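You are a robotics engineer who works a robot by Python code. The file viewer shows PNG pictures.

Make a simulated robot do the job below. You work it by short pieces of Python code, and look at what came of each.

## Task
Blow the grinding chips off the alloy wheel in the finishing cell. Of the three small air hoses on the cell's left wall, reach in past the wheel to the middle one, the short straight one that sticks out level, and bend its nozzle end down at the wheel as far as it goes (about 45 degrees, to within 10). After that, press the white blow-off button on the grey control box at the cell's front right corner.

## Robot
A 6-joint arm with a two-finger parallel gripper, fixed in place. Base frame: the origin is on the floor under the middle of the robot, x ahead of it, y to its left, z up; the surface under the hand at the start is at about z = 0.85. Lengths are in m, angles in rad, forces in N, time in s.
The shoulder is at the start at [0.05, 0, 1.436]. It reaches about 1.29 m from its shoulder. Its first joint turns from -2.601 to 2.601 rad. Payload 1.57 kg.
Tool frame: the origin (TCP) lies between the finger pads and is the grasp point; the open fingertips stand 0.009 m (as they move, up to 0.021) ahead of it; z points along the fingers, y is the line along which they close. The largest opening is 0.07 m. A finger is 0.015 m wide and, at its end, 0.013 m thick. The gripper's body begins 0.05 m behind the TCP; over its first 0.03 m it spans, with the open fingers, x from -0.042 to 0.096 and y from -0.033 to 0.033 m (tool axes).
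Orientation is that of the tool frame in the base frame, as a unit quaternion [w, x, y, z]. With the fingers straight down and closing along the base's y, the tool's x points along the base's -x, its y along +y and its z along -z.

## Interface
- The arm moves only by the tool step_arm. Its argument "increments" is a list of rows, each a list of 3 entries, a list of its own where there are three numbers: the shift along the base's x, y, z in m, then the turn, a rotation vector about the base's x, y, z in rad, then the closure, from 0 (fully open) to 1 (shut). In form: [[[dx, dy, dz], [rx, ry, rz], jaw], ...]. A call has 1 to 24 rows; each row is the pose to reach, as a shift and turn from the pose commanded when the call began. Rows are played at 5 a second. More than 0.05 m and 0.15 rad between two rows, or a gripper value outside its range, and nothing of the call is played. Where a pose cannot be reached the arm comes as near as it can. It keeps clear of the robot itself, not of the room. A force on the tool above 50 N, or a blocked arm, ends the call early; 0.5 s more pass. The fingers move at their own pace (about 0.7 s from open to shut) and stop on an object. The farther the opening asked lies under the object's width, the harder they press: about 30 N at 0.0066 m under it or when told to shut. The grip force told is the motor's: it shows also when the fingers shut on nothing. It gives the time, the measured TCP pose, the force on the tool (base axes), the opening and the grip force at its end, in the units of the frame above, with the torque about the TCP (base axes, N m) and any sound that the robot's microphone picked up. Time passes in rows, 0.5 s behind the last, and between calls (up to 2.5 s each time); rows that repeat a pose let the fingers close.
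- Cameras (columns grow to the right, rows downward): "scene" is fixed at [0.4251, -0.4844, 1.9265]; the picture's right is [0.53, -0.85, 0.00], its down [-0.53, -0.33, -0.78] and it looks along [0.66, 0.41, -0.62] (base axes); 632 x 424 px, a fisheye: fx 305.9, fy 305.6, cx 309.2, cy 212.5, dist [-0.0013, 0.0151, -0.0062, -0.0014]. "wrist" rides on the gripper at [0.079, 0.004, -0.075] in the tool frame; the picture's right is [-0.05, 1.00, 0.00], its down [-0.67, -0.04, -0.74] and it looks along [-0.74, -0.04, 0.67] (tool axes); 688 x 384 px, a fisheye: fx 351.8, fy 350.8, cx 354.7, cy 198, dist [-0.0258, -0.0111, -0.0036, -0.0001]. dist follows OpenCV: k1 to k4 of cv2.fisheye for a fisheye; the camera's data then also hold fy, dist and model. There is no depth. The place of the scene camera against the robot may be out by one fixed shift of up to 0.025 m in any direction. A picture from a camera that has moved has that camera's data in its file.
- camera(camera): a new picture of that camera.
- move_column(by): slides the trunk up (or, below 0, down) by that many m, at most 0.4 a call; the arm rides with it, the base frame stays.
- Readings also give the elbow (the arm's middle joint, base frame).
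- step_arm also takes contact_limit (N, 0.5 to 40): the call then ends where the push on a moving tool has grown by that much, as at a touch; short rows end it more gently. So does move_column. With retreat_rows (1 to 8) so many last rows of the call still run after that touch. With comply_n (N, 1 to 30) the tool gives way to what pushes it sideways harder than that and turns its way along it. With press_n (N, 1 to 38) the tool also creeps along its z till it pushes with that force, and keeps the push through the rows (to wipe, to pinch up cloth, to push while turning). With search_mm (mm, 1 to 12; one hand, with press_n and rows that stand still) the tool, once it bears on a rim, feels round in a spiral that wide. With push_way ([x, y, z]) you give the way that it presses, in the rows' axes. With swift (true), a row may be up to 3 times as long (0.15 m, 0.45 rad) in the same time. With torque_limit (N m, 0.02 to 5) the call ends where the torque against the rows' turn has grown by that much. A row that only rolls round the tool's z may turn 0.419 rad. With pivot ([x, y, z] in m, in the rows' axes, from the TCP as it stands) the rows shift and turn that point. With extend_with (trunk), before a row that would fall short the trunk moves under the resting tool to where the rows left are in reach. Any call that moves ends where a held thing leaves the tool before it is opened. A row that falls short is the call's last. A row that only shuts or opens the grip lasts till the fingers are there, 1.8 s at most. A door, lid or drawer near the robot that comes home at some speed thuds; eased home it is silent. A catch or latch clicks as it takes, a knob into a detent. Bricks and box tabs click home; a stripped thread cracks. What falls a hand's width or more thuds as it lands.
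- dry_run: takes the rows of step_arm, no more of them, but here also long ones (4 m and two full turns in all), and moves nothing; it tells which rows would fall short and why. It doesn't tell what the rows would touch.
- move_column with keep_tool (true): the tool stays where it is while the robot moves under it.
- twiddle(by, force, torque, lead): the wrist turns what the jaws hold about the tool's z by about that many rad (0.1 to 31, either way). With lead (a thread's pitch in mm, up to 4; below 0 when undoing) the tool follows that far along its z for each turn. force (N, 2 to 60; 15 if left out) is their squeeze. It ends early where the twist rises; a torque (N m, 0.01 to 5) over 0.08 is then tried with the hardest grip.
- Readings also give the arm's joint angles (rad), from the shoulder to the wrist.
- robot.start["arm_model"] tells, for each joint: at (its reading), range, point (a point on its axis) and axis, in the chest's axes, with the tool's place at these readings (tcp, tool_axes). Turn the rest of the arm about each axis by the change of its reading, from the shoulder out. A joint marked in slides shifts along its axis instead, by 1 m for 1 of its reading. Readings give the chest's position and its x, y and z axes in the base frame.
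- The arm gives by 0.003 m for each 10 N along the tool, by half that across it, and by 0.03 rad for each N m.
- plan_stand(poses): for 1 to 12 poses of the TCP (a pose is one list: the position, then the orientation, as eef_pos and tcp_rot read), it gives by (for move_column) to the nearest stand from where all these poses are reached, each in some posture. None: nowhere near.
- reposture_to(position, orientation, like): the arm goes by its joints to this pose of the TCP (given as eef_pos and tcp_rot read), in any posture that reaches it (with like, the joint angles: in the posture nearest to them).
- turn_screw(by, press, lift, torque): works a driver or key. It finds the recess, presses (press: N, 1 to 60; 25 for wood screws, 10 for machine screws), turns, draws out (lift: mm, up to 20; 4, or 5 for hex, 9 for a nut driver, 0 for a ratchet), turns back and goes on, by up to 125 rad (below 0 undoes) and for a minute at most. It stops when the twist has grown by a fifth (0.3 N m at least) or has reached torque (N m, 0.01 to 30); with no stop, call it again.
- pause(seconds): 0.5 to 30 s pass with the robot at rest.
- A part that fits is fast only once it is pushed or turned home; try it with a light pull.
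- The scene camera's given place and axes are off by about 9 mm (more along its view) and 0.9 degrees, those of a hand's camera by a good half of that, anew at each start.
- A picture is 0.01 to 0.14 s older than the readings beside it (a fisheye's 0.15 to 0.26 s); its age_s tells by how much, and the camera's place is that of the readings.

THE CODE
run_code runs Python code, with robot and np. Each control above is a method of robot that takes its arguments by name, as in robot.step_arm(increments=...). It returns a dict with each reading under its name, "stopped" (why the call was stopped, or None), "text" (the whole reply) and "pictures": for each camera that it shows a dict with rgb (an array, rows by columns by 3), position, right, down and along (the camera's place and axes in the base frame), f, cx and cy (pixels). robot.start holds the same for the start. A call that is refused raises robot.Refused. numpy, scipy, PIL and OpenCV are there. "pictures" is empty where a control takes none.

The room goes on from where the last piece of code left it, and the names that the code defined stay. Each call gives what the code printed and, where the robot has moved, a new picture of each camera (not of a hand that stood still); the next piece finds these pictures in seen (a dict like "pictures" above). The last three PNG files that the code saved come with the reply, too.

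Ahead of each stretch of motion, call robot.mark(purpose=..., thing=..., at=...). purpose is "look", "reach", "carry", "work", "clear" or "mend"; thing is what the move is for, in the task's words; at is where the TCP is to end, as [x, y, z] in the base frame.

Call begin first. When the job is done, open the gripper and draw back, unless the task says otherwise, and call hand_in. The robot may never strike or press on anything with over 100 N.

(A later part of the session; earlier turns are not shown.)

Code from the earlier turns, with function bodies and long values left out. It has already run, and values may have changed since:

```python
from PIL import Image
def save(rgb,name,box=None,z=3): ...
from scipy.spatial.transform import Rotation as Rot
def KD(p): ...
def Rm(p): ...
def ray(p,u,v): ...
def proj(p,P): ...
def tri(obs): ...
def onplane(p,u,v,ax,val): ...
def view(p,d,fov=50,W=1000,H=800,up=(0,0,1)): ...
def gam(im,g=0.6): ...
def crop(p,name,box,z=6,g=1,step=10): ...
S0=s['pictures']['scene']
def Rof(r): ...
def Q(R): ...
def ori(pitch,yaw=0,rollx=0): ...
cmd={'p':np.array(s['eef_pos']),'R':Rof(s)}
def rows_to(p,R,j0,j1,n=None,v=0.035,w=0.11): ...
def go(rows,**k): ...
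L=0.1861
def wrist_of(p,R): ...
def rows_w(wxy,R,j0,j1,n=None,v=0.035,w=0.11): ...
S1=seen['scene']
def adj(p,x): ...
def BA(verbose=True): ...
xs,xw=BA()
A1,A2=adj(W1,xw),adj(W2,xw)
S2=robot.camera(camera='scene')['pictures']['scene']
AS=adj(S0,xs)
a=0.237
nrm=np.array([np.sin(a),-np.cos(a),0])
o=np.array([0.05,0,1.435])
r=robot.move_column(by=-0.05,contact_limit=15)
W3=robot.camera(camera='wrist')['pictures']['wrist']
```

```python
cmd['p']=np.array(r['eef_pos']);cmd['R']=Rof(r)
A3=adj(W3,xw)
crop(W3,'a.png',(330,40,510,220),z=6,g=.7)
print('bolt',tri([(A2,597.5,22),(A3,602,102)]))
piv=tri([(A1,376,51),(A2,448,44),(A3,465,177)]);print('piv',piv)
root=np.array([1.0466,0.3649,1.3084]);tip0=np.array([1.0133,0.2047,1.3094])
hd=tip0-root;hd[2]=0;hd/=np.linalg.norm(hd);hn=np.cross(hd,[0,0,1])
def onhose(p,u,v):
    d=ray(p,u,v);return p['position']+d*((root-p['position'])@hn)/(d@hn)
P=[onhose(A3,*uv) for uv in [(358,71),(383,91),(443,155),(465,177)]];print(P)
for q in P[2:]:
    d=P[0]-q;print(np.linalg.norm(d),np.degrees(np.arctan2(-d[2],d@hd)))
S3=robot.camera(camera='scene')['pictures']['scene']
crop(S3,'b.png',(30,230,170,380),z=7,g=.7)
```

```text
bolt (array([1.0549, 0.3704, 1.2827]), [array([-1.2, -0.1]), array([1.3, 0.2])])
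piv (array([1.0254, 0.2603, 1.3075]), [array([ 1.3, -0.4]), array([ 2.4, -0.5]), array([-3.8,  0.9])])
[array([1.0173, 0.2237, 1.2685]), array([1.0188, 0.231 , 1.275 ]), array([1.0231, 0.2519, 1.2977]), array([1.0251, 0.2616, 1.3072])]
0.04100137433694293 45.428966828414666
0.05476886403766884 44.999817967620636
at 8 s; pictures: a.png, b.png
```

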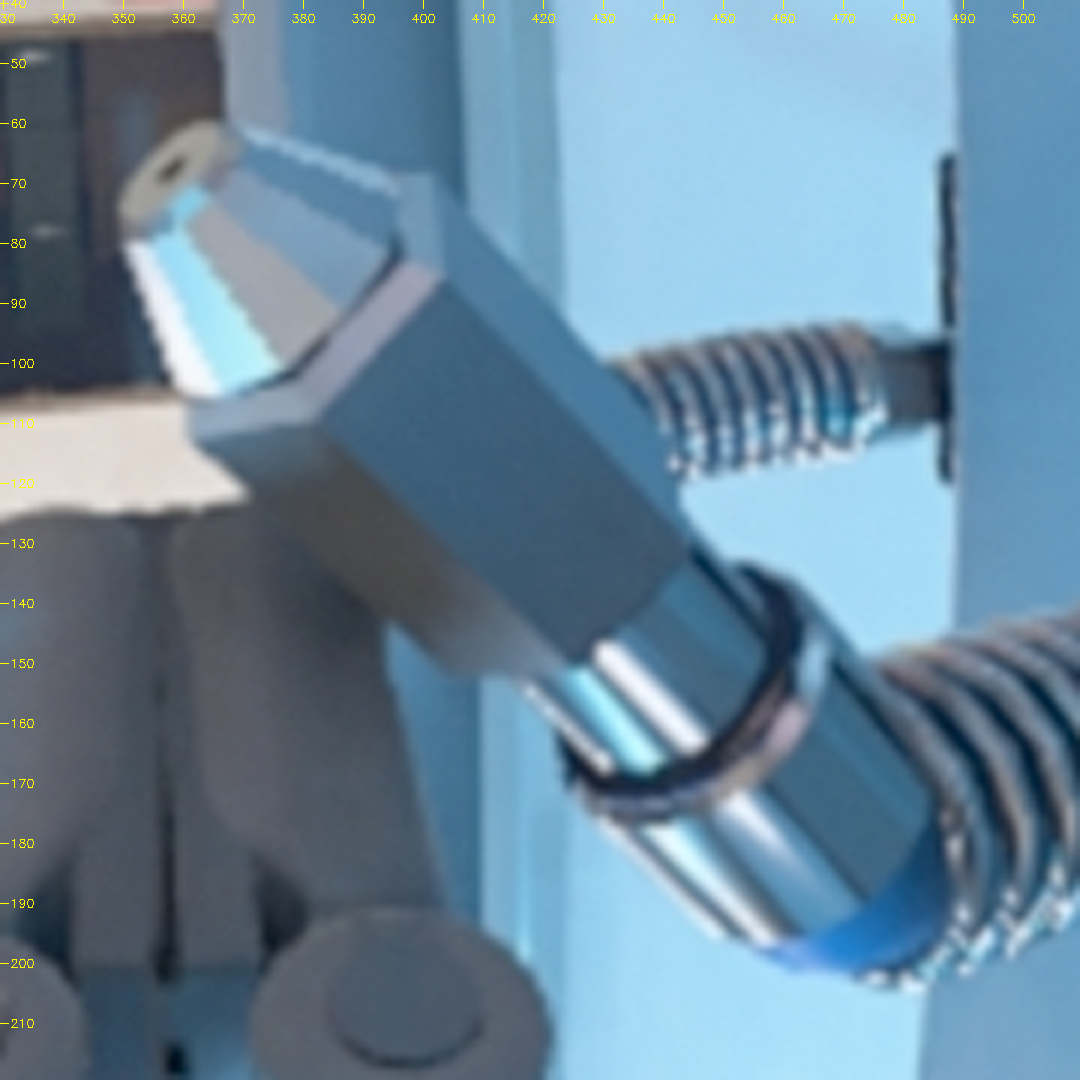

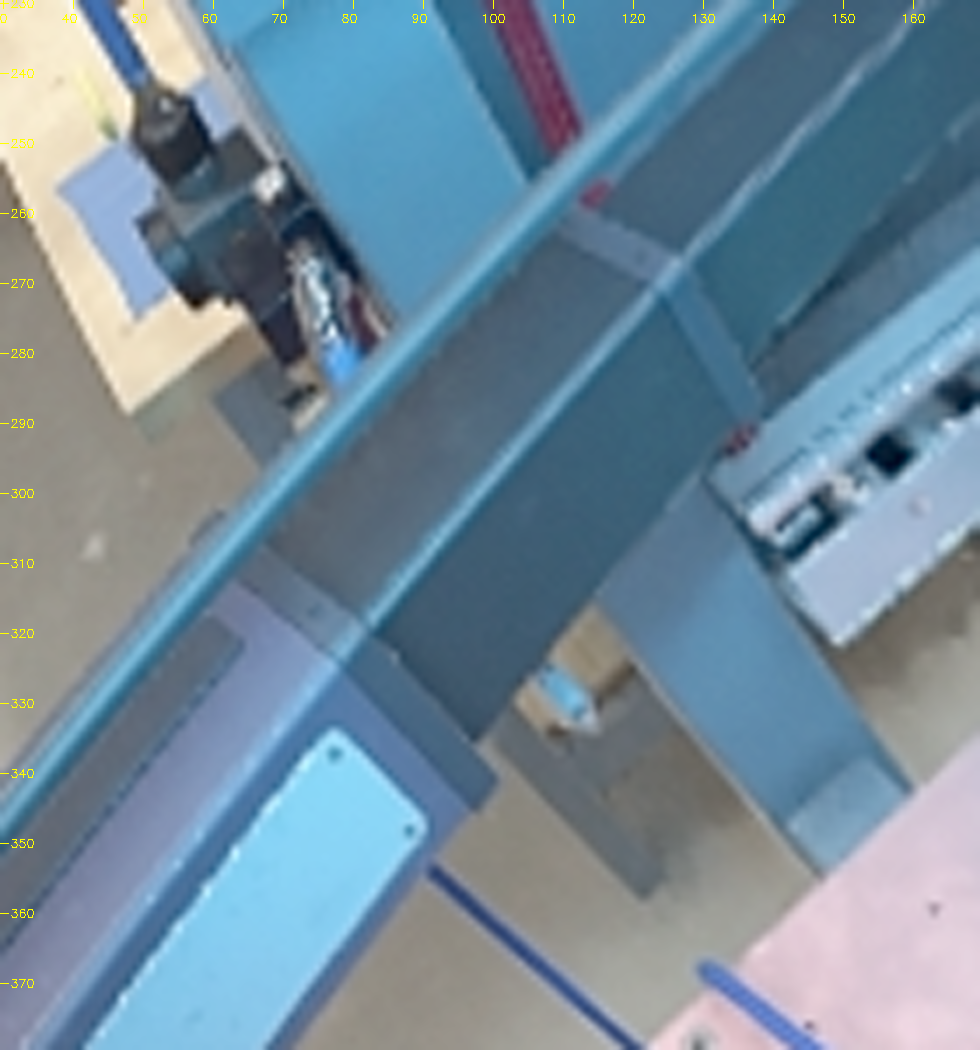

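```python
for P in [(0.5,-0.62,1.0),(0.5,-0.62,1.4),(0.55,-0.62,1.2),(0.6,-0.62,1.2),(0.52,-0.25,1.25),(0.52,-0.12,1.3),(0.42,-0.1,1.35)]: print(P,proj(AS,np.array(P)))
print(onplane(AS,400,423,2,1.02),onplane(AS,440,423,2,1.05),onplane(AS,447,341,2,1.03))
def rows_b(ctrl,p0,p1,y0,y1,n,j0=1,j1=1,lag=1.0,r0=0,r1=0):
    w0=wrist_of(cmd['p'],cmd['R']);C=[w0[:2]]+[np.array(c) for c in ctrl]
    t=np.arange(1,n+1)/n; e=0.35*t+0.65*(3*t*t-2*t**3);out=[]
    for a,b in zip(e,t):
        Pn=C
        while len(Pn)>1: Pn=[Pn[i]*(1-a)+Pn[i+1]*a for i in range(len(Pn)-1)]
        g=a**lag
        Ri=ori(p0+(p1-p0)*g,y0+(y1-y0)*g)*Rot.from_euler('z',r0+(r1-r0)*g,degrees=True);p=np.r_[Pn[0],w0[2]]+L*Ri.as_matrix()[:,2]
        out.append([(p-cmd['p']).tolist(),(Ri*cmd['R'].inv()).as_rotvec().tolist(),float(j0+(j1-j0)*b)])
    P=np.array([[0,0,0]]+[o[0] for o in out]);V=Rot.from_rotvec([[0,0,0]]+[o[1] for o in out])
    print('max step',np.linalg.norm(np.diff(P,axis=0),axis=1).max(),(V[1:]*V[:-1].inv()).magnitude().max(),'end',cmd['p']+P[-1])
    return out
print(wrist_of(cmd['p'],cmd['R']))
rows=rows_b([(0.78,0.04),(0.535,-0.11)],64,40,11,-95,20,lag=1.3)
for x in rows[:5]: print(np.array(x[0]))
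print(robot.dry_run(increments=rows)['text'])
```

```text
(0.5, -0.62, 1.0) [[361.931  489.2568]]
(0.5, -0.62, 1.4) [[404.9543 487.4059]]
(0.55, -0.62, 1.2) [[388.6178 469.6037]]
(0.6, -0.62, 1.2) [[398.7029 450.4746]]
(0.52, -0.25, 1.25) [[235.5445 393.1062]]
(0.52, -0.12, 1.3) [[187.8834 351.7811]]
(0.42, -0.1, 1.35) [[142.8494 367.494 ]]
[ 0.7199 -0.6211  1.02  ] [ 0.7573 -0.7256  1.05  ] [ 1.0444 -0.6584  1.03  ]
[0.8543 0.1932 1.3864]
max step 0.05032681102354525 0.13765828989631446 end [ 0.5246 -0.2292  1.2438]
[-0.0029 -0.0091  0.    ]
[-0.0077 -0.0232 -0.001 ]
[-0.0143 -0.0422 -0.0026]
[-0.0232 -0.0656 -0.0048]
[-0.035  -0.0931 -0.0074]
every row is in reach
at 8 s; pictures: scene, wrist
```

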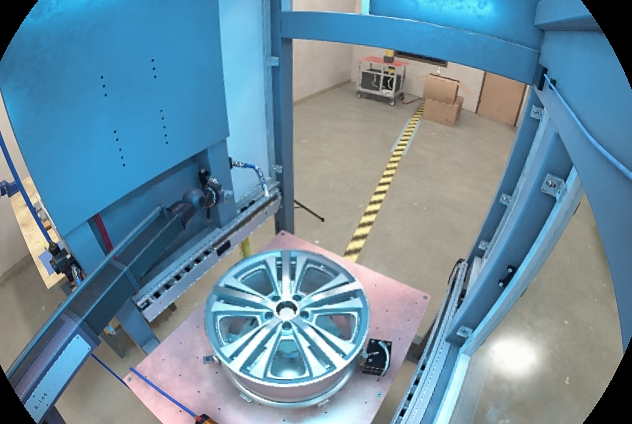

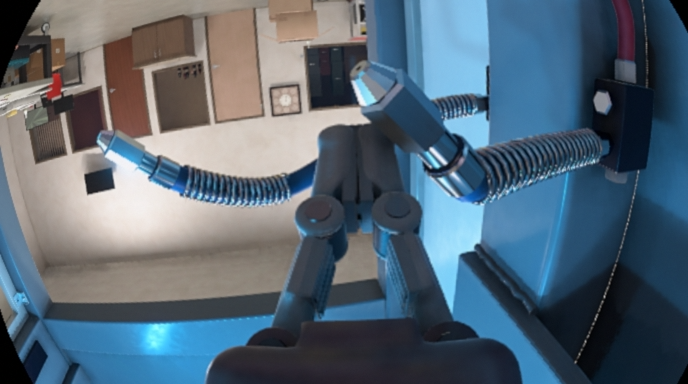

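```python
rows=rows_b([(0.78,0.04),(0.525,-0.14)],64,40,11,-100,22,lag=1.3)
robot.mark(purpose='reach',thing='white blow-off button on the grey control box',at=(cmd['p']+rows[-1][0]).tolist())
r=go(rows)
W4=robot.camera(camera='wrist')['pictures']['wrist'];S4=robot.camera(camera='scene')['pictures']['scene']
Image.fromarray(gam(view(W4,W4['along'],105,1400,900),.8)).save('a.png')
crop(S4,'b.png',(185,150,275,240),z=10,g=.7)
```

```text
max step 0.048405589522151085 0.13101355353121588 end [ 0.5042 -0.2578  1.2438]
clock: 13.3
eef_pos: [0.5057, -0.2572, 1.2425]
tcp_rot: [0.217, 0.722, 0.604, -0.259]
contact_force: [0.0, -0.2, 0.4]
wrist_torque: [-0.01, 0.02, -0.01]
width: 0.0
gripper_force: 23.9
joint angles: [0.288, 0.0, 0.003, 0.014, -0.688, -1.503, 1.485]
elbow: [0.4319, -0.1121, 1.3862]
joints allow a turn about the tool's z of: [1.396, -4.363]
trunk travel left (down, up): [-0.882, 0.088]
chest position: [0.0003, -0.0005, 1.387]
chest axes: [[1.0, 0.0, -0.0001], [0.0, 1.0, 0.0], [0.0001, 0.0, 1.0]]
at 13 s; pictures: scene, wrist, a.png, b.png
```

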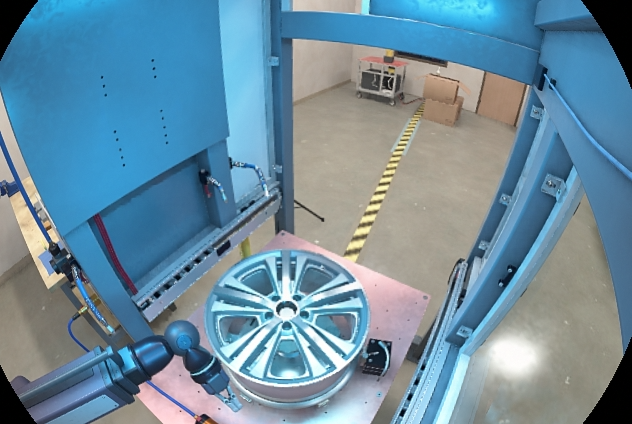

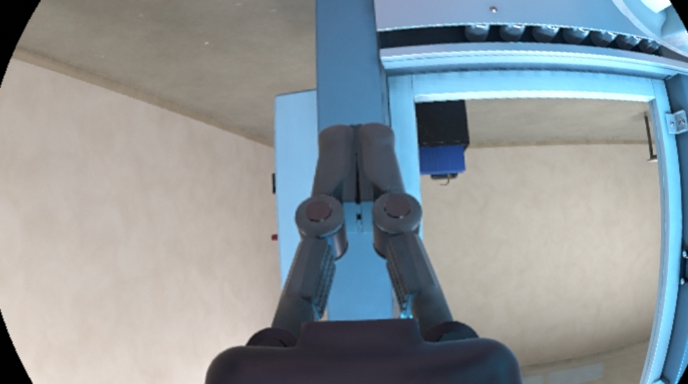

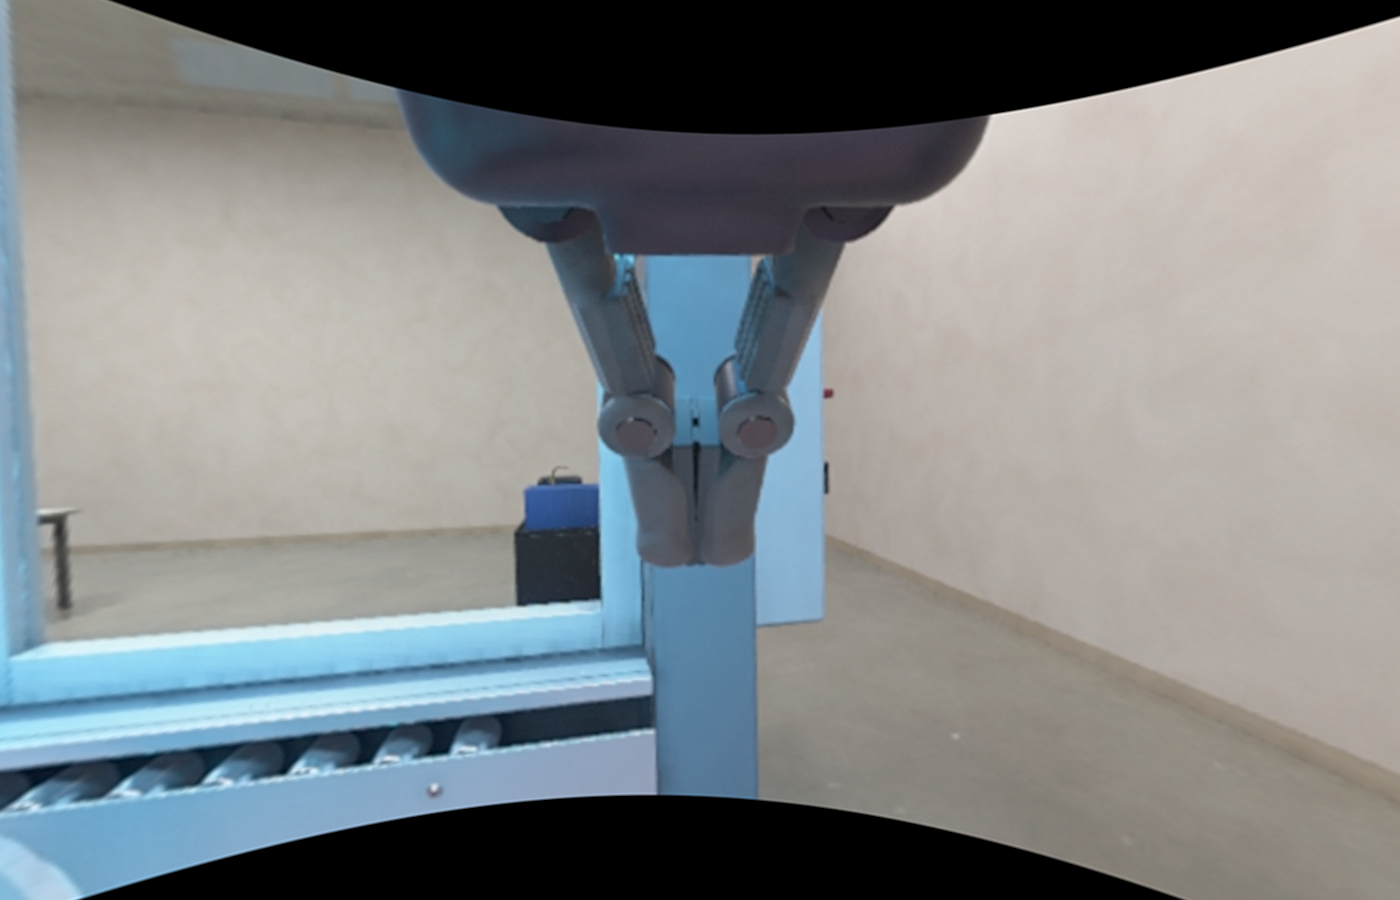

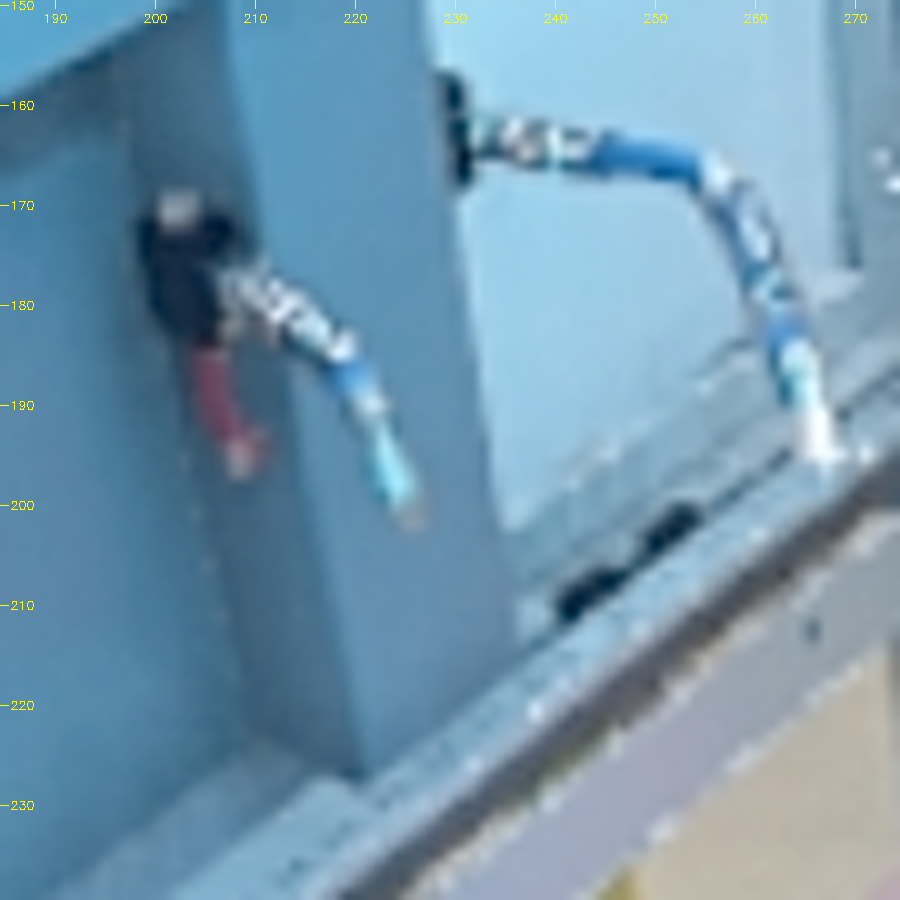

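```python
A4=adj(W4,xw)
print('bent tip expected',proj(AS,np.array([1.0173,0.2237,1.2685])))
print(A4['position'])
for yy in (-0.62,-0.66): print('post',onplane(A4,316,60,1,yy),onplane(A4,379,50,1,yy))
for yy in (-0.7,-0.75,-0.8,-0.9): print('box',[onplane(A4,*uv,1,yy) for uv in [(275,96),(271,237),(272,183),(281,290)]])
crop(W4,'a.png',(240,70,340,310),z=5,g=1)
```

```text
bent tip expected [[228.0718 200.2829]]
[ 0.5279 -0.15    1.2518]
post [ 0.3715 -0.62    1.0166] [ 0.4687 -0.62    1.0149]
post [ 0.3582 -0.66    0.9966] [ 0.4637 -0.66    0.9947]
box [array([ 0.2653, -0.7   ,  1.0343]), array([ 0.2518, -0.7   ,  1.2865]), array([ 0.258 , -0.7   ,  1.1927]), array([ 0.2645, -0.7   ,  1.3804])]
box [array([ 0.2414, -0.75  ,  1.0145]), array([ 0.2267, -0.75  ,  1.2897]), array([ 0.2335, -0.75  ,  1.1873]), array([ 0.2406, -0.75  ,  1.3921])]
box [array([ 0.2175, -0.8   ,  0.9947]), array([ 0.2016, -0.8   ,  1.2928]), array([ 0.209, -0.8  ,  1.182]), array([ 0.2166, -0.8   ,  1.4038])]
box [array([ 0.1697, -0.9   ,  0.9552]), array([ 0.1514, -0.9   ,  1.2992]), array([ 0.1599, -0.9   ,  1.1712]), array([ 0.1687, -0.9   ,  1.4272])]
at 13 s; pictures: a.png
```

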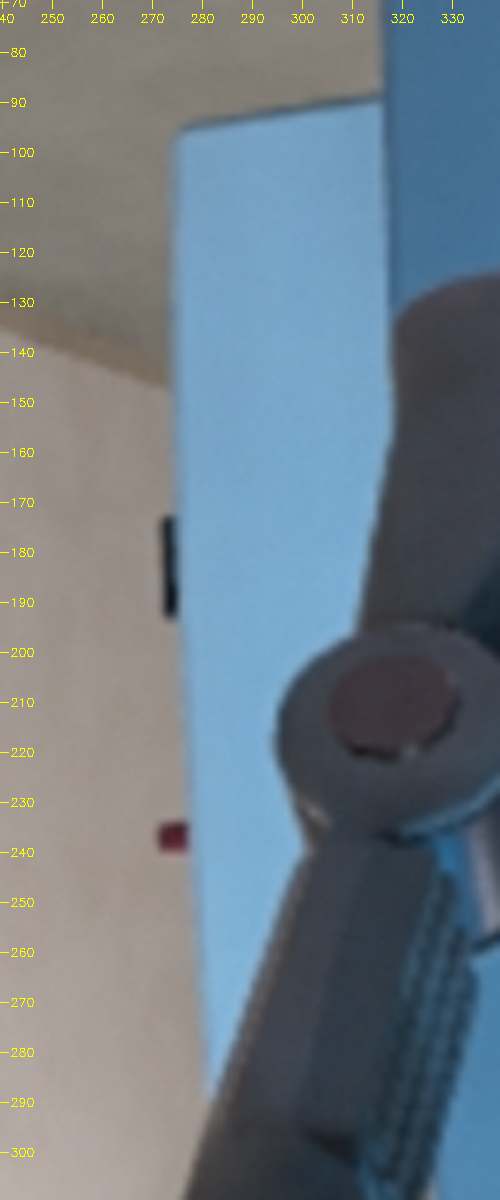

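```python
T=tri([(AS,226,202),(A3,358.5,67.5)]);print(T)
pv=np.array([1.0260,0.2610,1.3078])
d=T[0]-pv;d0=tip0-pv
print(d,np.linalg.norm(d),np.linalg.norm(d0),'below level',np.degrees(np.arcsin(-d[2]/np.linalg.norm(d))),'turn',np.degrees(np.arccos(d@d0/np.linalg.norm(d)/np.linalg.norm(d0))))
dr=ray(A3,358.5,67.5)
for t in (0.085,0.09,0.095,0.1,0.105):
    X=A3['position']+t*dr;d=X-pv
    print(t,X,proj(AS,X),round(np.linalg.norm(d),4),np.degrees(np.arcsin(-d[2]/np.linalg.norm(d))).round(1),np.degrees(np.arccos(d@d0/np.linalg.norm(d)/np.linalg.norm(d0))).round(1),'face',np.degrees(np.arcsin(-d@dr/np.linalg.norm(d))).round(1))
print(proj(AS,np.array([pv,tip0,root])))
```

```text
(array([1.0057, 0.2224, 1.2679]), [array([0.1, 0.1]), array([2.3, 1.8])])
[-0.0203 -0.0386 -0.0399] 0.05910610746843879 0.05773681667705624 below level 42.44250186280206 turn 46.09152405994915
0.085 [1.0011 0.2211 1.2674] [[225.5609 203.0103]] 0.062 40.7 45.7 face 30.8
0.09 [1.0061 0.2219 1.2674] [[226.3271 202.2349]] 0.0596 42.6 46.1 face 26.7
0.095 [1.011  0.2228 1.2675] [[227.0895 201.4641]] 0.0575 44.5 46.8 face 22.2
0.1 [1.0159 0.2237 1.2675] [[227.8481 200.698 ]] 0.0558 46.2 47.8 face 17.5
0.105 [1.0208 0.2246 1.2675] [[228.603  199.9364]] 0.0545 47.6 49.3 face 12.5
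[[221.0898 187.1661]
 [229.4233 193.262 ]
 [206.674  176.6178]]
at 13 s; pictures: none, as the robot has not moved
```

```python
print('wall',onplane(A4,20,58,2,0),onplane(A4,150,105,2,0))
print('frame corner',tri([(AS,461,350),(A4,668,76)]))
def rows_polar(end,p0,p1,y0,y1,n,rpow=3,lead=1.6):
    w0=wrist_of(cmd['p'],cmd['R']);o=np.array([0.05,0])
    a0=np.arctan2(w0[1],w0[0]-.05);q0=np.linalg.norm(w0[:2]-o);a1=np.arctan2(end[1],end[0]-.05);q1=np.linalg.norm(np.array(end)-o)
    t=np.arange(1,n+1)/n; e=0.4*t+0.6*(3*t*t-2*t**3);out=[];tips=[]
    for a in e:
        an=a0+(a1-a0)*a;q=q0+(q1-q0)*a**rpow;g=1-(1-a)**lead
        Ri=ori(p0+(p1-p0)*a,y0+(y1-y0)*g);p=np.r_[o+q*np.array([np.cos(an),np.sin(an)]),w0[2]]+L*Ri.as_matrix()[:,2]
        out.append([(p-cmd['p']).tolist(),(Ri*cmd['R'].inv()).as_rotvec().tolist(),1.0]);tips.append(p+0.021*Ri.as_matrix()[:,2])
    P=np.array([[0,0,0]]+[o[0] for o in out]);V=Rot.from_rotvec([[0,0,0]]+[o[1] for o in out])
    print('max step',np.linalg.norm(np.diff(P,axis=0),axis=1).max(),(V[1:]*V[:-1].inv()).magnitude().max(),'end',cmd['p']+P[-1]);print(np.array(tips))
    return out
rows=rows_polar((-0.02,-0.64),40,50,-100,-10,22)
print(robot.dry_run(increments=rows)['text'])
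```

```text
wall [-2.2198 -0.9602 -0.    ] [-2.2815 -2.7594  0.    ]
frame corner (array([ 1.0542, -0.7168,  1.0116]), [array([-0.4, -2.7]), array([-3.7, -1.1])])
max step 0.03638428230791921 0.11200426111043268 end [ 0.1204 -0.6648  1.2668]
[[ 0.5045 -0.2871  1.2283]
 [ 0.5073 -0.3073  1.2289]
 [ 0.5098 -0.3305  1.2297]
 [ 0.5112 -0.3558  1.2307]
 [ 0.511  -0.3819  1.2318]
 [ 0.5085 -0.4081  1.2329]
 [ 0.5033 -0.4335  1.2342]
 [ 0.4947 -0.4578  1.2356]
 [ 0.4827 -0.4805  1.237 ]
 [ 0.4669 -0.5016  1.2385]
 [ 0.4475 -0.5211  1.24  ]
 [ 0.4246 -0.5393  1.2415]
 [ 0.3984 -0.5564  1.243 ]
 [ 0.3696 -0.5726  1.2445]
 [ 0.3385 -0.5879  1.2459]
 [ 0.3061 -0.6025  1.2473]
 [ 0.273  -0.6163  1.2486]
 [ 0.2403 -0.6291  1.2498]
 [ 0.2091 -0.6409  1.2509]
 [ 0.1806 -0.6514  1.2519]
 [ 0.1558 -0.6604  1.2527]
 [ 0.1362 -0.6675  1.2533]]
every row is in reach
at 13 s; pictures: scene, wrist
```

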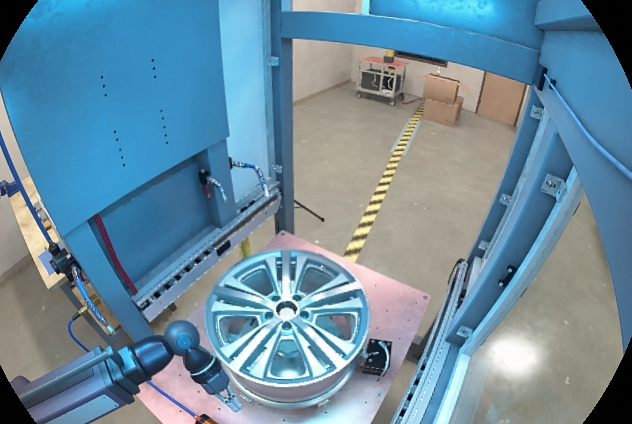

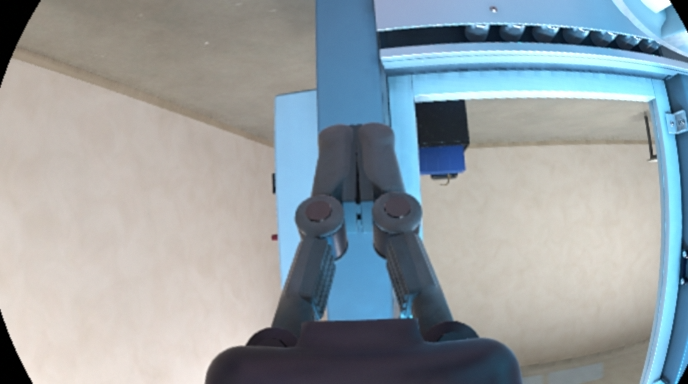

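```python
rows=rows_polar((-0.03,-0.64),40,50,-100,-10,22,rpow=5,lead=2.0)
t=robot.dry_run(increments=rows)['text'];print(t)
if t.startswith('every'):
    robot.mark(purpose='reach',thing='white blow-off button on the grey control box',at=(cmd['p']+rows[-1][0]).tolist())
    r=go(rows)
    W5=robot.camera(camera='wrist')['pictures']['wrist'];A5=adj(W5,xw)
    Image.fromarray(gam(view(A5,[1,-0.6,0],90,1300,1000),.8)).save('a.png')
```

```text
max step 0.03707876829611317 0.12422898297938284 end [ 0.1104 -0.6648  1.2668]
[[ 0.5062 -0.2875  1.2283]
 [ 0.5111 -0.3078  1.2289]
 [ 0.5159 -0.3307  1.2297]
 [ 0.5194 -0.355   1.2307]
 [ 0.5208 -0.3796  1.2318]
 [ 0.5192 -0.4034  1.2329]
 [ 0.5136 -0.4258  1.2342]
 [ 0.5037 -0.4464  1.2356]
 [ 0.4893 -0.465   1.237 ]
 [ 0.4703 -0.4817  1.2385]
 [ 0.4474 -0.4968  1.24  ]
 [ 0.4212 -0.5108  1.2415]
 [ 0.3923 -0.5243  1.243 ]
 [ 0.3616 -0.5379  1.2445]
 [ 0.3296 -0.5523  1.2459]
 [ 0.2971 -0.5677  1.2473]
 [ 0.2644 -0.5843  1.2486]
 [ 0.2322 -0.602   1.2498]
 [ 0.2012 -0.6202  1.2509]
 [ 0.1723 -0.638   1.2519]
 [ 0.1469 -0.6542  1.2527]
 [ 0.1262 -0.6675  1.2533]]
every row is in reach
clock: 18.2
eef_pos: [0.1103, -0.6652, 1.2667]
tcp_rot: [0.418, 0.079, 0.904, -0.037]
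contact_force: [-0.3, 0.7, 0.0]
wrist_torque: [-0.01, 0.05, -0.01]
width: 0.0
gripper_force: 23.5
joint angles: [1.693, 0.0, 0.079, 0.087, 0.864, -1.531, -1.538]
elbow: [-0.0197, -0.541, 1.3885]
joints allow a turn about the tool's z of: [4.538, -1.396]
trunk travel left (down, up): [-0.882, 0.088]
chest position: [-0.0003, 0.001, 1.3876]
chest axes: [[1.0, 0.0, 0.0002], [0.0, 1.0, 0.0], [-0.0002, 0.0, 1.0]]
at 18 s; pictures: scene, wrist, a.png
```

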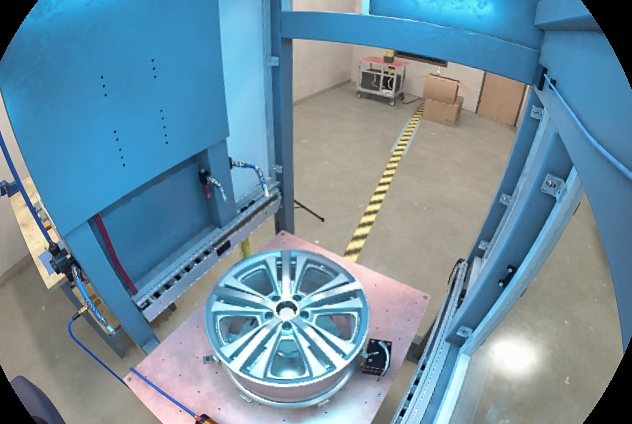

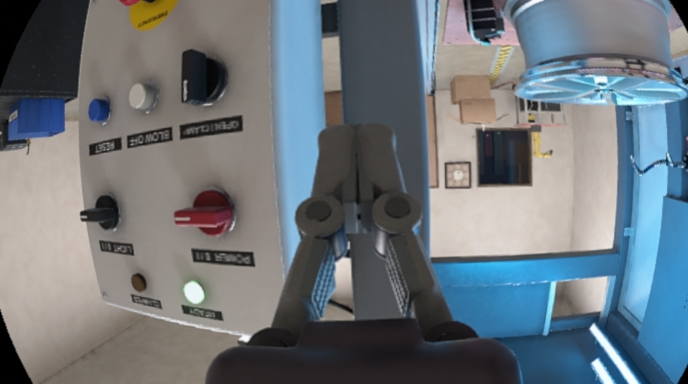

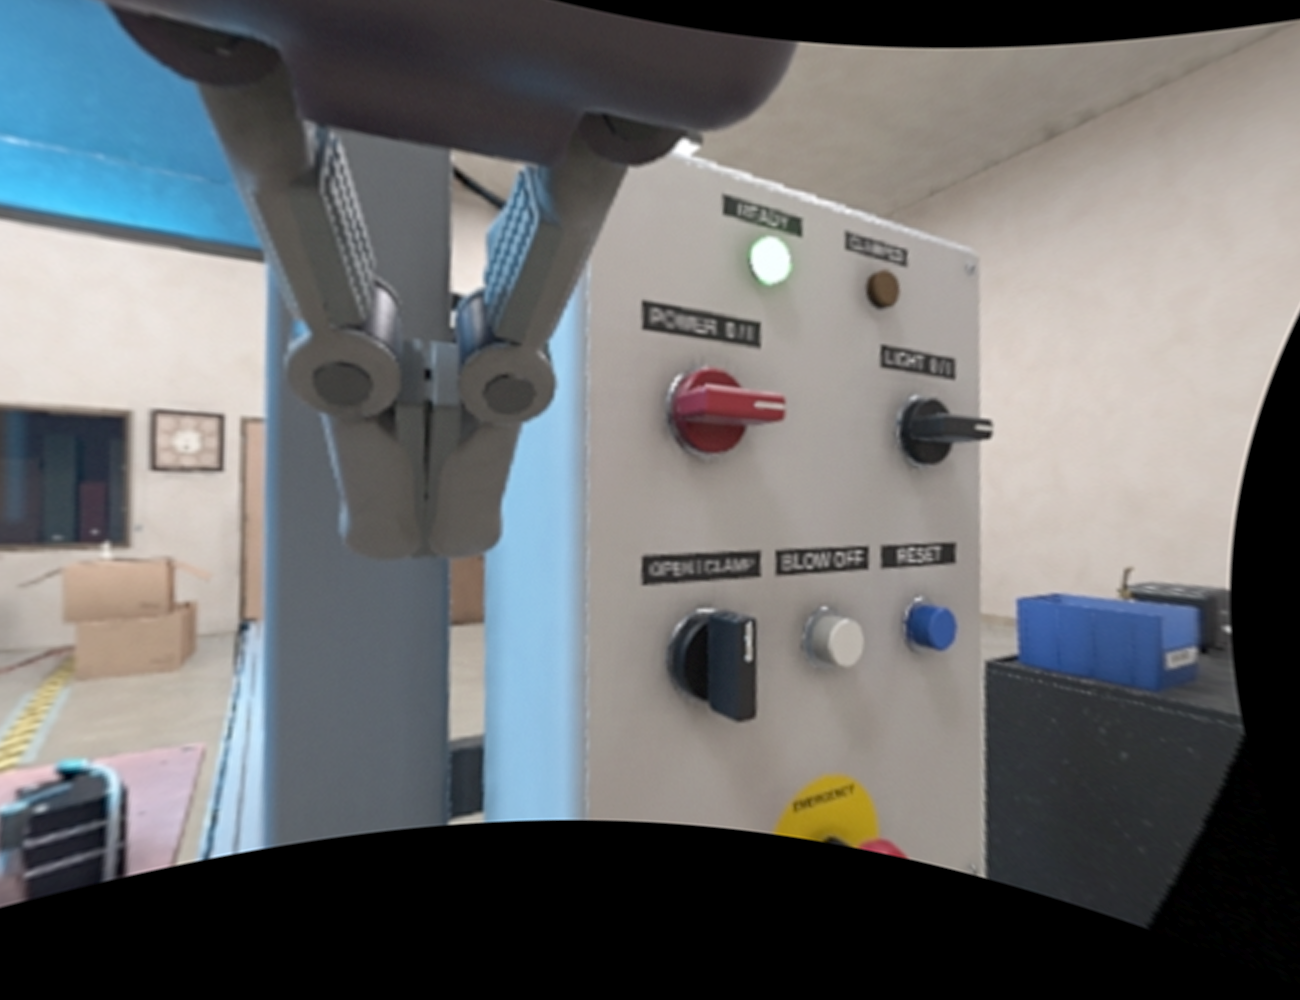

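```python
crop(W5,'a.png',(70,0,290,160),z=6,g=.8)
crop(W5,'b.png',(70,170,290,345),z=6,g=.8)
print('clamp handle low',tri([(A4,272,173),(A5,182,52)]),'up',tri([(A4,272.5,192.5),(A5,181,100)]))
print('power',tri([(A4,271,237),(A5,175,217)]))
d4=ray(A4,276,200);
for v in (60,150,220):
    u={60:271,150:274,220:280}[v];d5=ray(A5,u,v)
    t=np.linalg.solve(np.c_[d4[:2],-d5[:2]],(A5['position']-A4['position'])[:2]);print('edge',A5['position']+t[1]*d5)
print(A5['position'])
```

```text
clamp handle low (array([ 0.2047, -0.8131,  1.1642]), [array([0.7, 2.2]), array([ 0.6, -6.3])]) up (array([ 0.2039, -0.8127,  1.2038]), [array([0.3, 1.5]), array([ 0.1, -4.3])])
power (array([ 0.1933, -0.8171,  1.2923]), [array([ 0.1, -0.8]), array([0.4, 2.4])])
edge [ 0.2388 -0.7543  1.1811]
edge [ 0.2386 -0.7546  1.2495]
edge [ 0.2388 -0.7541  1.3015]
[ 0.0046 -0.6444  1.2555]
at 18 s; pictures: a.png, b.png
```

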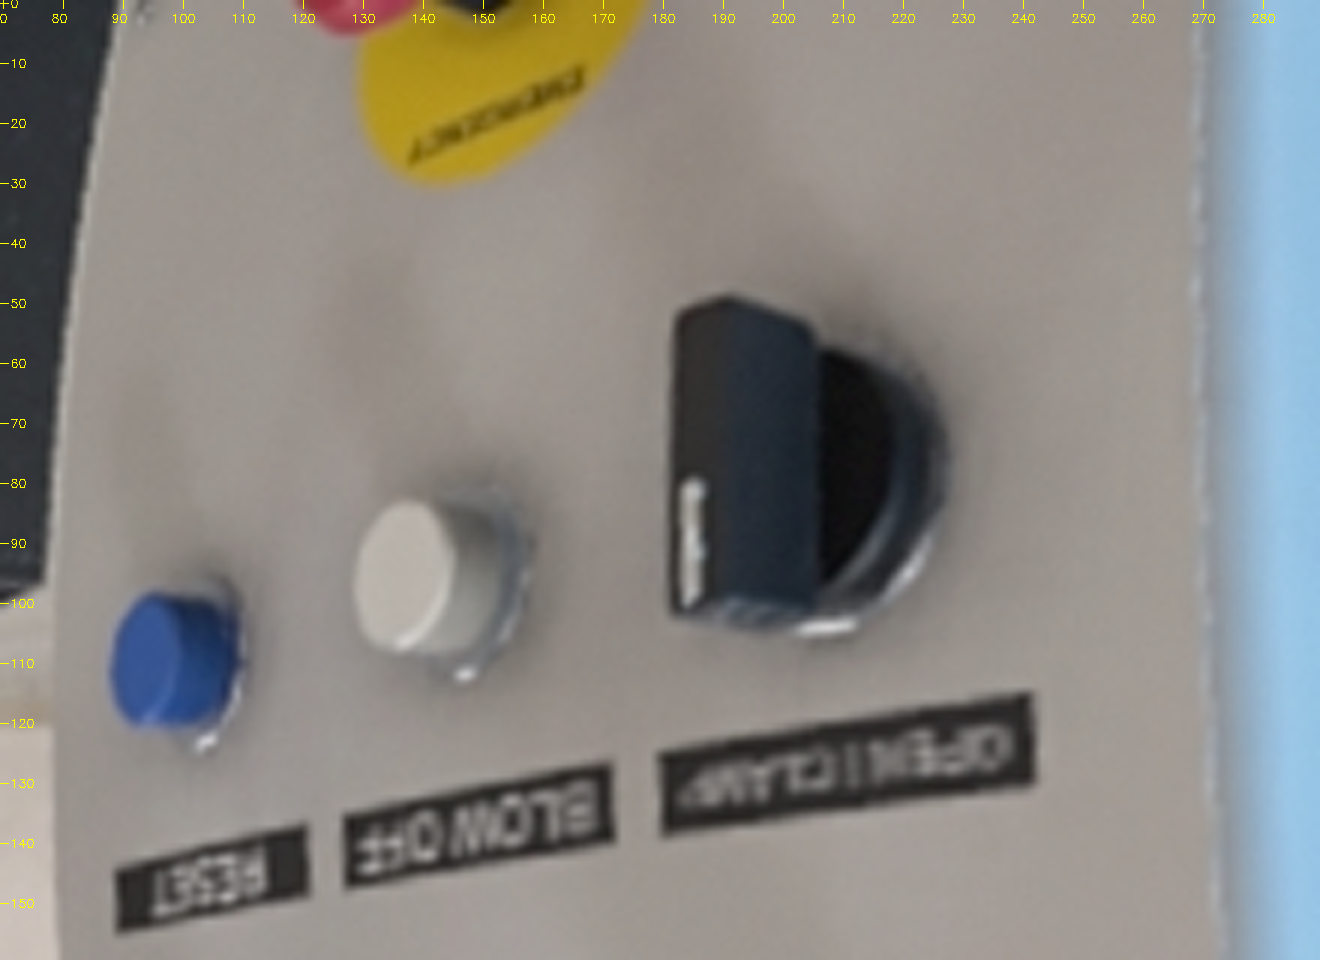

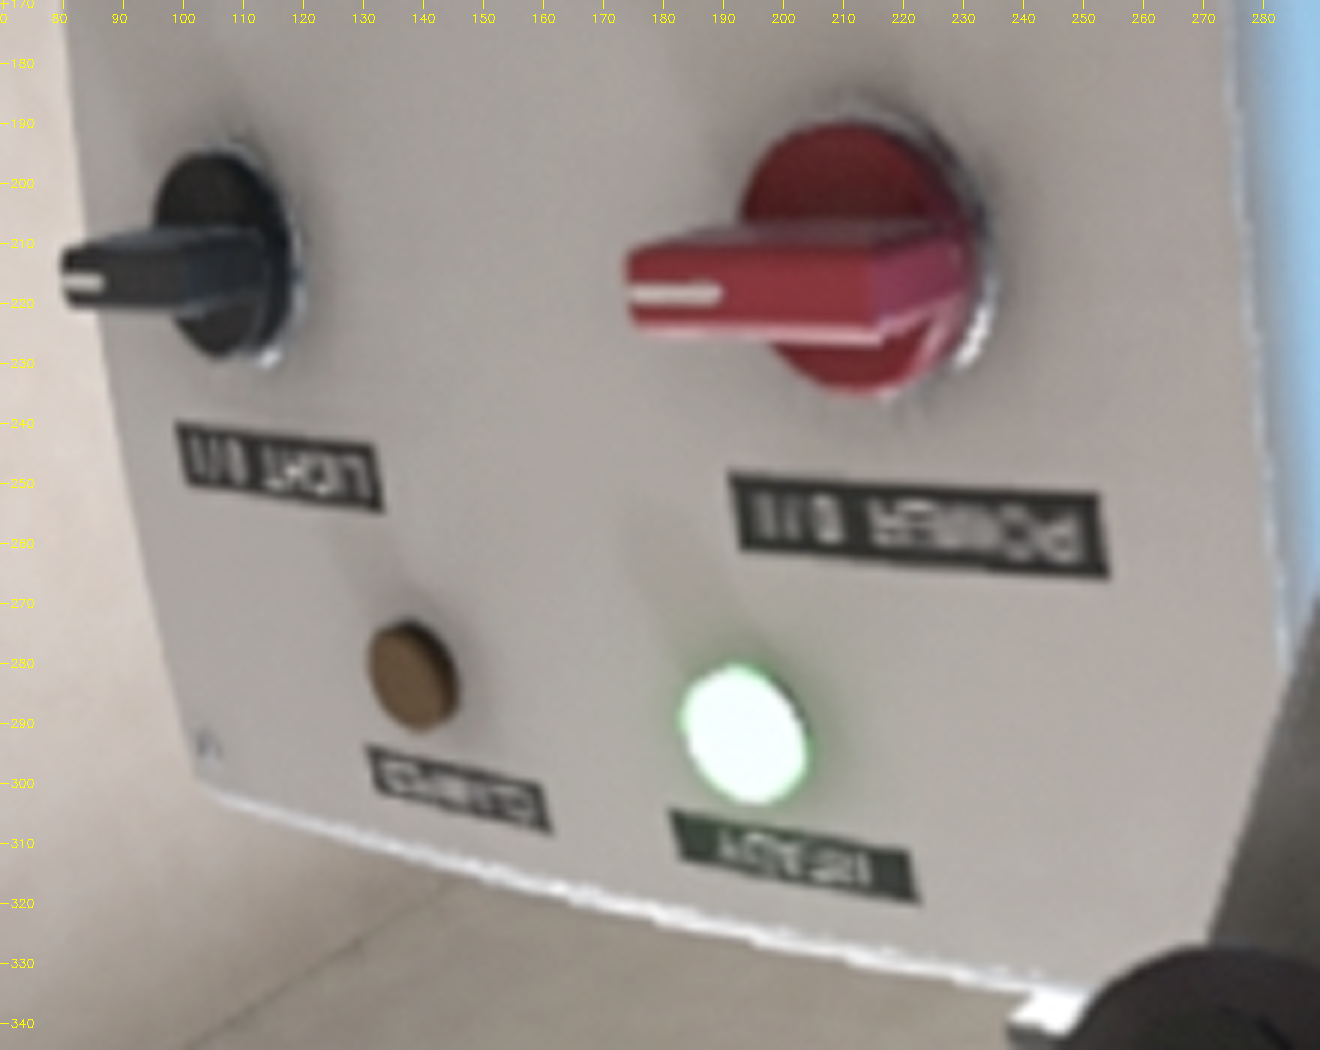

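```python
n1=np.cross(ray(A5,241.5,115),ray(A5,89,144.5));n2=np.cross(ray(A5,245,334.5),ray(A5,108,302.5));n3=np.cross(ray(A5,254.5,266),ray(A5,100.5,250))
for a,b in((n1,n2),(n1,n3)):
    h=np.cross(a,b);h/=np.linalg.norm(h);print(h)
h=np.cross(n1,n2);h[2]=0;h/=np.linalg.norm(h);pn=np.cross(h,[0,0,1]);pn*=np.sign(pn[0]);print(pn,np.degrees(np.arctan2(pn[1],pn[0])))
e0=np.array([0.2387,-0.7544,1.2])
def onpanel(p,u,v,off=0):
    d=ray(p,u,v);return p['position']+d*((e0-off*pn-p['position'])@pn)/(d@pn)
print('btn base',onpanel(A5,147,97),'label',onpanel(A5,148,137),'reset',onpanel(A5,103,110),'clamp',onpanel(A5,209,81),'estop',onpanel(A5,147,30),'far edge',onpanel(A5,78,130))
for off in (0.012,0.016,0.02): print(off,onpanel(A5,136.8,95.5,off),onpanel(A5,137.5,83,off),onpanel(A5,135.5,108,off))
```

```text
[-0.0029 -1.     -0.006 ]
[-0.0033 -1.     -0.0059]
[ 1.     -0.0029 -0.    ] -0.16850262429162666
btn base [ 0.2383 -0.886   1.1875] label [ 0.2383 -0.8854  1.2252] reset [ 0.2381 -0.9602  1.1862] clamp [ 0.2385 -0.8113  1.1878] estop [ 0.2383 -0.8913  1.1177] far edge [ 0.2379 -1.0166  1.1988]
0.012 [ 0.2263 -0.888   1.1867] [ 0.2263 -0.8875  1.175 ] [ 0.2263 -0.8898  1.198 ]
0.016 [ 0.2223 -0.8837  1.1879] [ 0.2223 -0.8831  1.1765] [ 0.2223 -0.8854  1.1991]
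0.02 [ 0.2183 -0.8793  1.1892] [ 0.2183 -0.8787  1.1779] [ 0.2183 -0.881   1.2001]
at 18 s; pictures: none, as the robot has not moved
```

```python
B=np.array([0.223,-0.885,1.188]);R=ori(80,0);zt=R.as_matrix()[:,2]
tcp=B-[0.05,0,0]-0.021*zt;w=wrist_of(tcp,R);print(w)
robot.mark(purpose='reach',thing='white blow-off button',at=tcp.tolist())
w0=wrist_of(r['eef_pos'],Rof(r))
r=robot.move_column(by=float(w[2]-w0[2]));print(r['text'])
cmd['p']=cmd['p']+[0,0,w[2]-w0[2]]
rows=rows_w(w[:2],R,1,1)
t=robot.dry_run(increments=rows)['text'];print(t,len(rows))
if r['stopped'] is None and t.startswith('every'):
    r=go(rows)
    W6=robot.camera(camera='wrist')['pictures']['wrist'];A6=adj(W6,xw)
    crop(W6,'a.png',(270,0,450,160),z=6,g=.8)
    print(proj(A6,B))
```

```text
[-0.031 -0.885  1.224]
clock: 20.4
eef_pos: [0.109, -0.6643, 1.1021]
tcp_rot: [0.419, 0.08, 0.904, -0.037]
contact_force: [0.3, 0.5, -0.1]
wrist_torque: [0.01, -0.04, 0.02]
width: 0.0
gripper_force: 23.3
joint angles: [1.695, 0.0, 0.079, 0.087, 0.869, -1.531, -1.538]
elbow: [-0.0174, -0.5396, 1.2227]
trunk travel left (down, up): [-0.719, 0.251]
chest position: [0.0005, -0.0008, 1.2242]
chest axes: [[1.0, 0.0, 0.0003], [0.0, 1.0, 0.0001], [-0.0003, -0.0001, 1.0]]
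every row is in reach 9
clock: 22.6
eef_pos: [0.1507, -0.886, 1.1895]
tcp_rot: [0.638, 0.0, 0.77, 0.0]
contact_force: [-0.3, 0.6, 0.1]
wrist_torque: [0.0, 0.04, 0.01]
width: 0.0
gripper_force: 23.5
joint angles: [1.662, 0.0, 0.201, 0.209, 1.386, -1.662, -1.588]
elbow: [-0.0207, -0.7857, 1.2243]
joints allow a turn about the tool's z of: [4.538, -1.396]
trunk travel left (down, up): [-0.719, 0.251]
chest position: [0.0003, 0.0004, 1.2235]
chest axes: [[1.0, 0.0, 0.0002], [0.0, 1.0, 0.0], [-0.0002, 0.0, 1.0]]
[[360.4697  96.8166]]
at 23 s; pictures: scene, wrist, a.png
```

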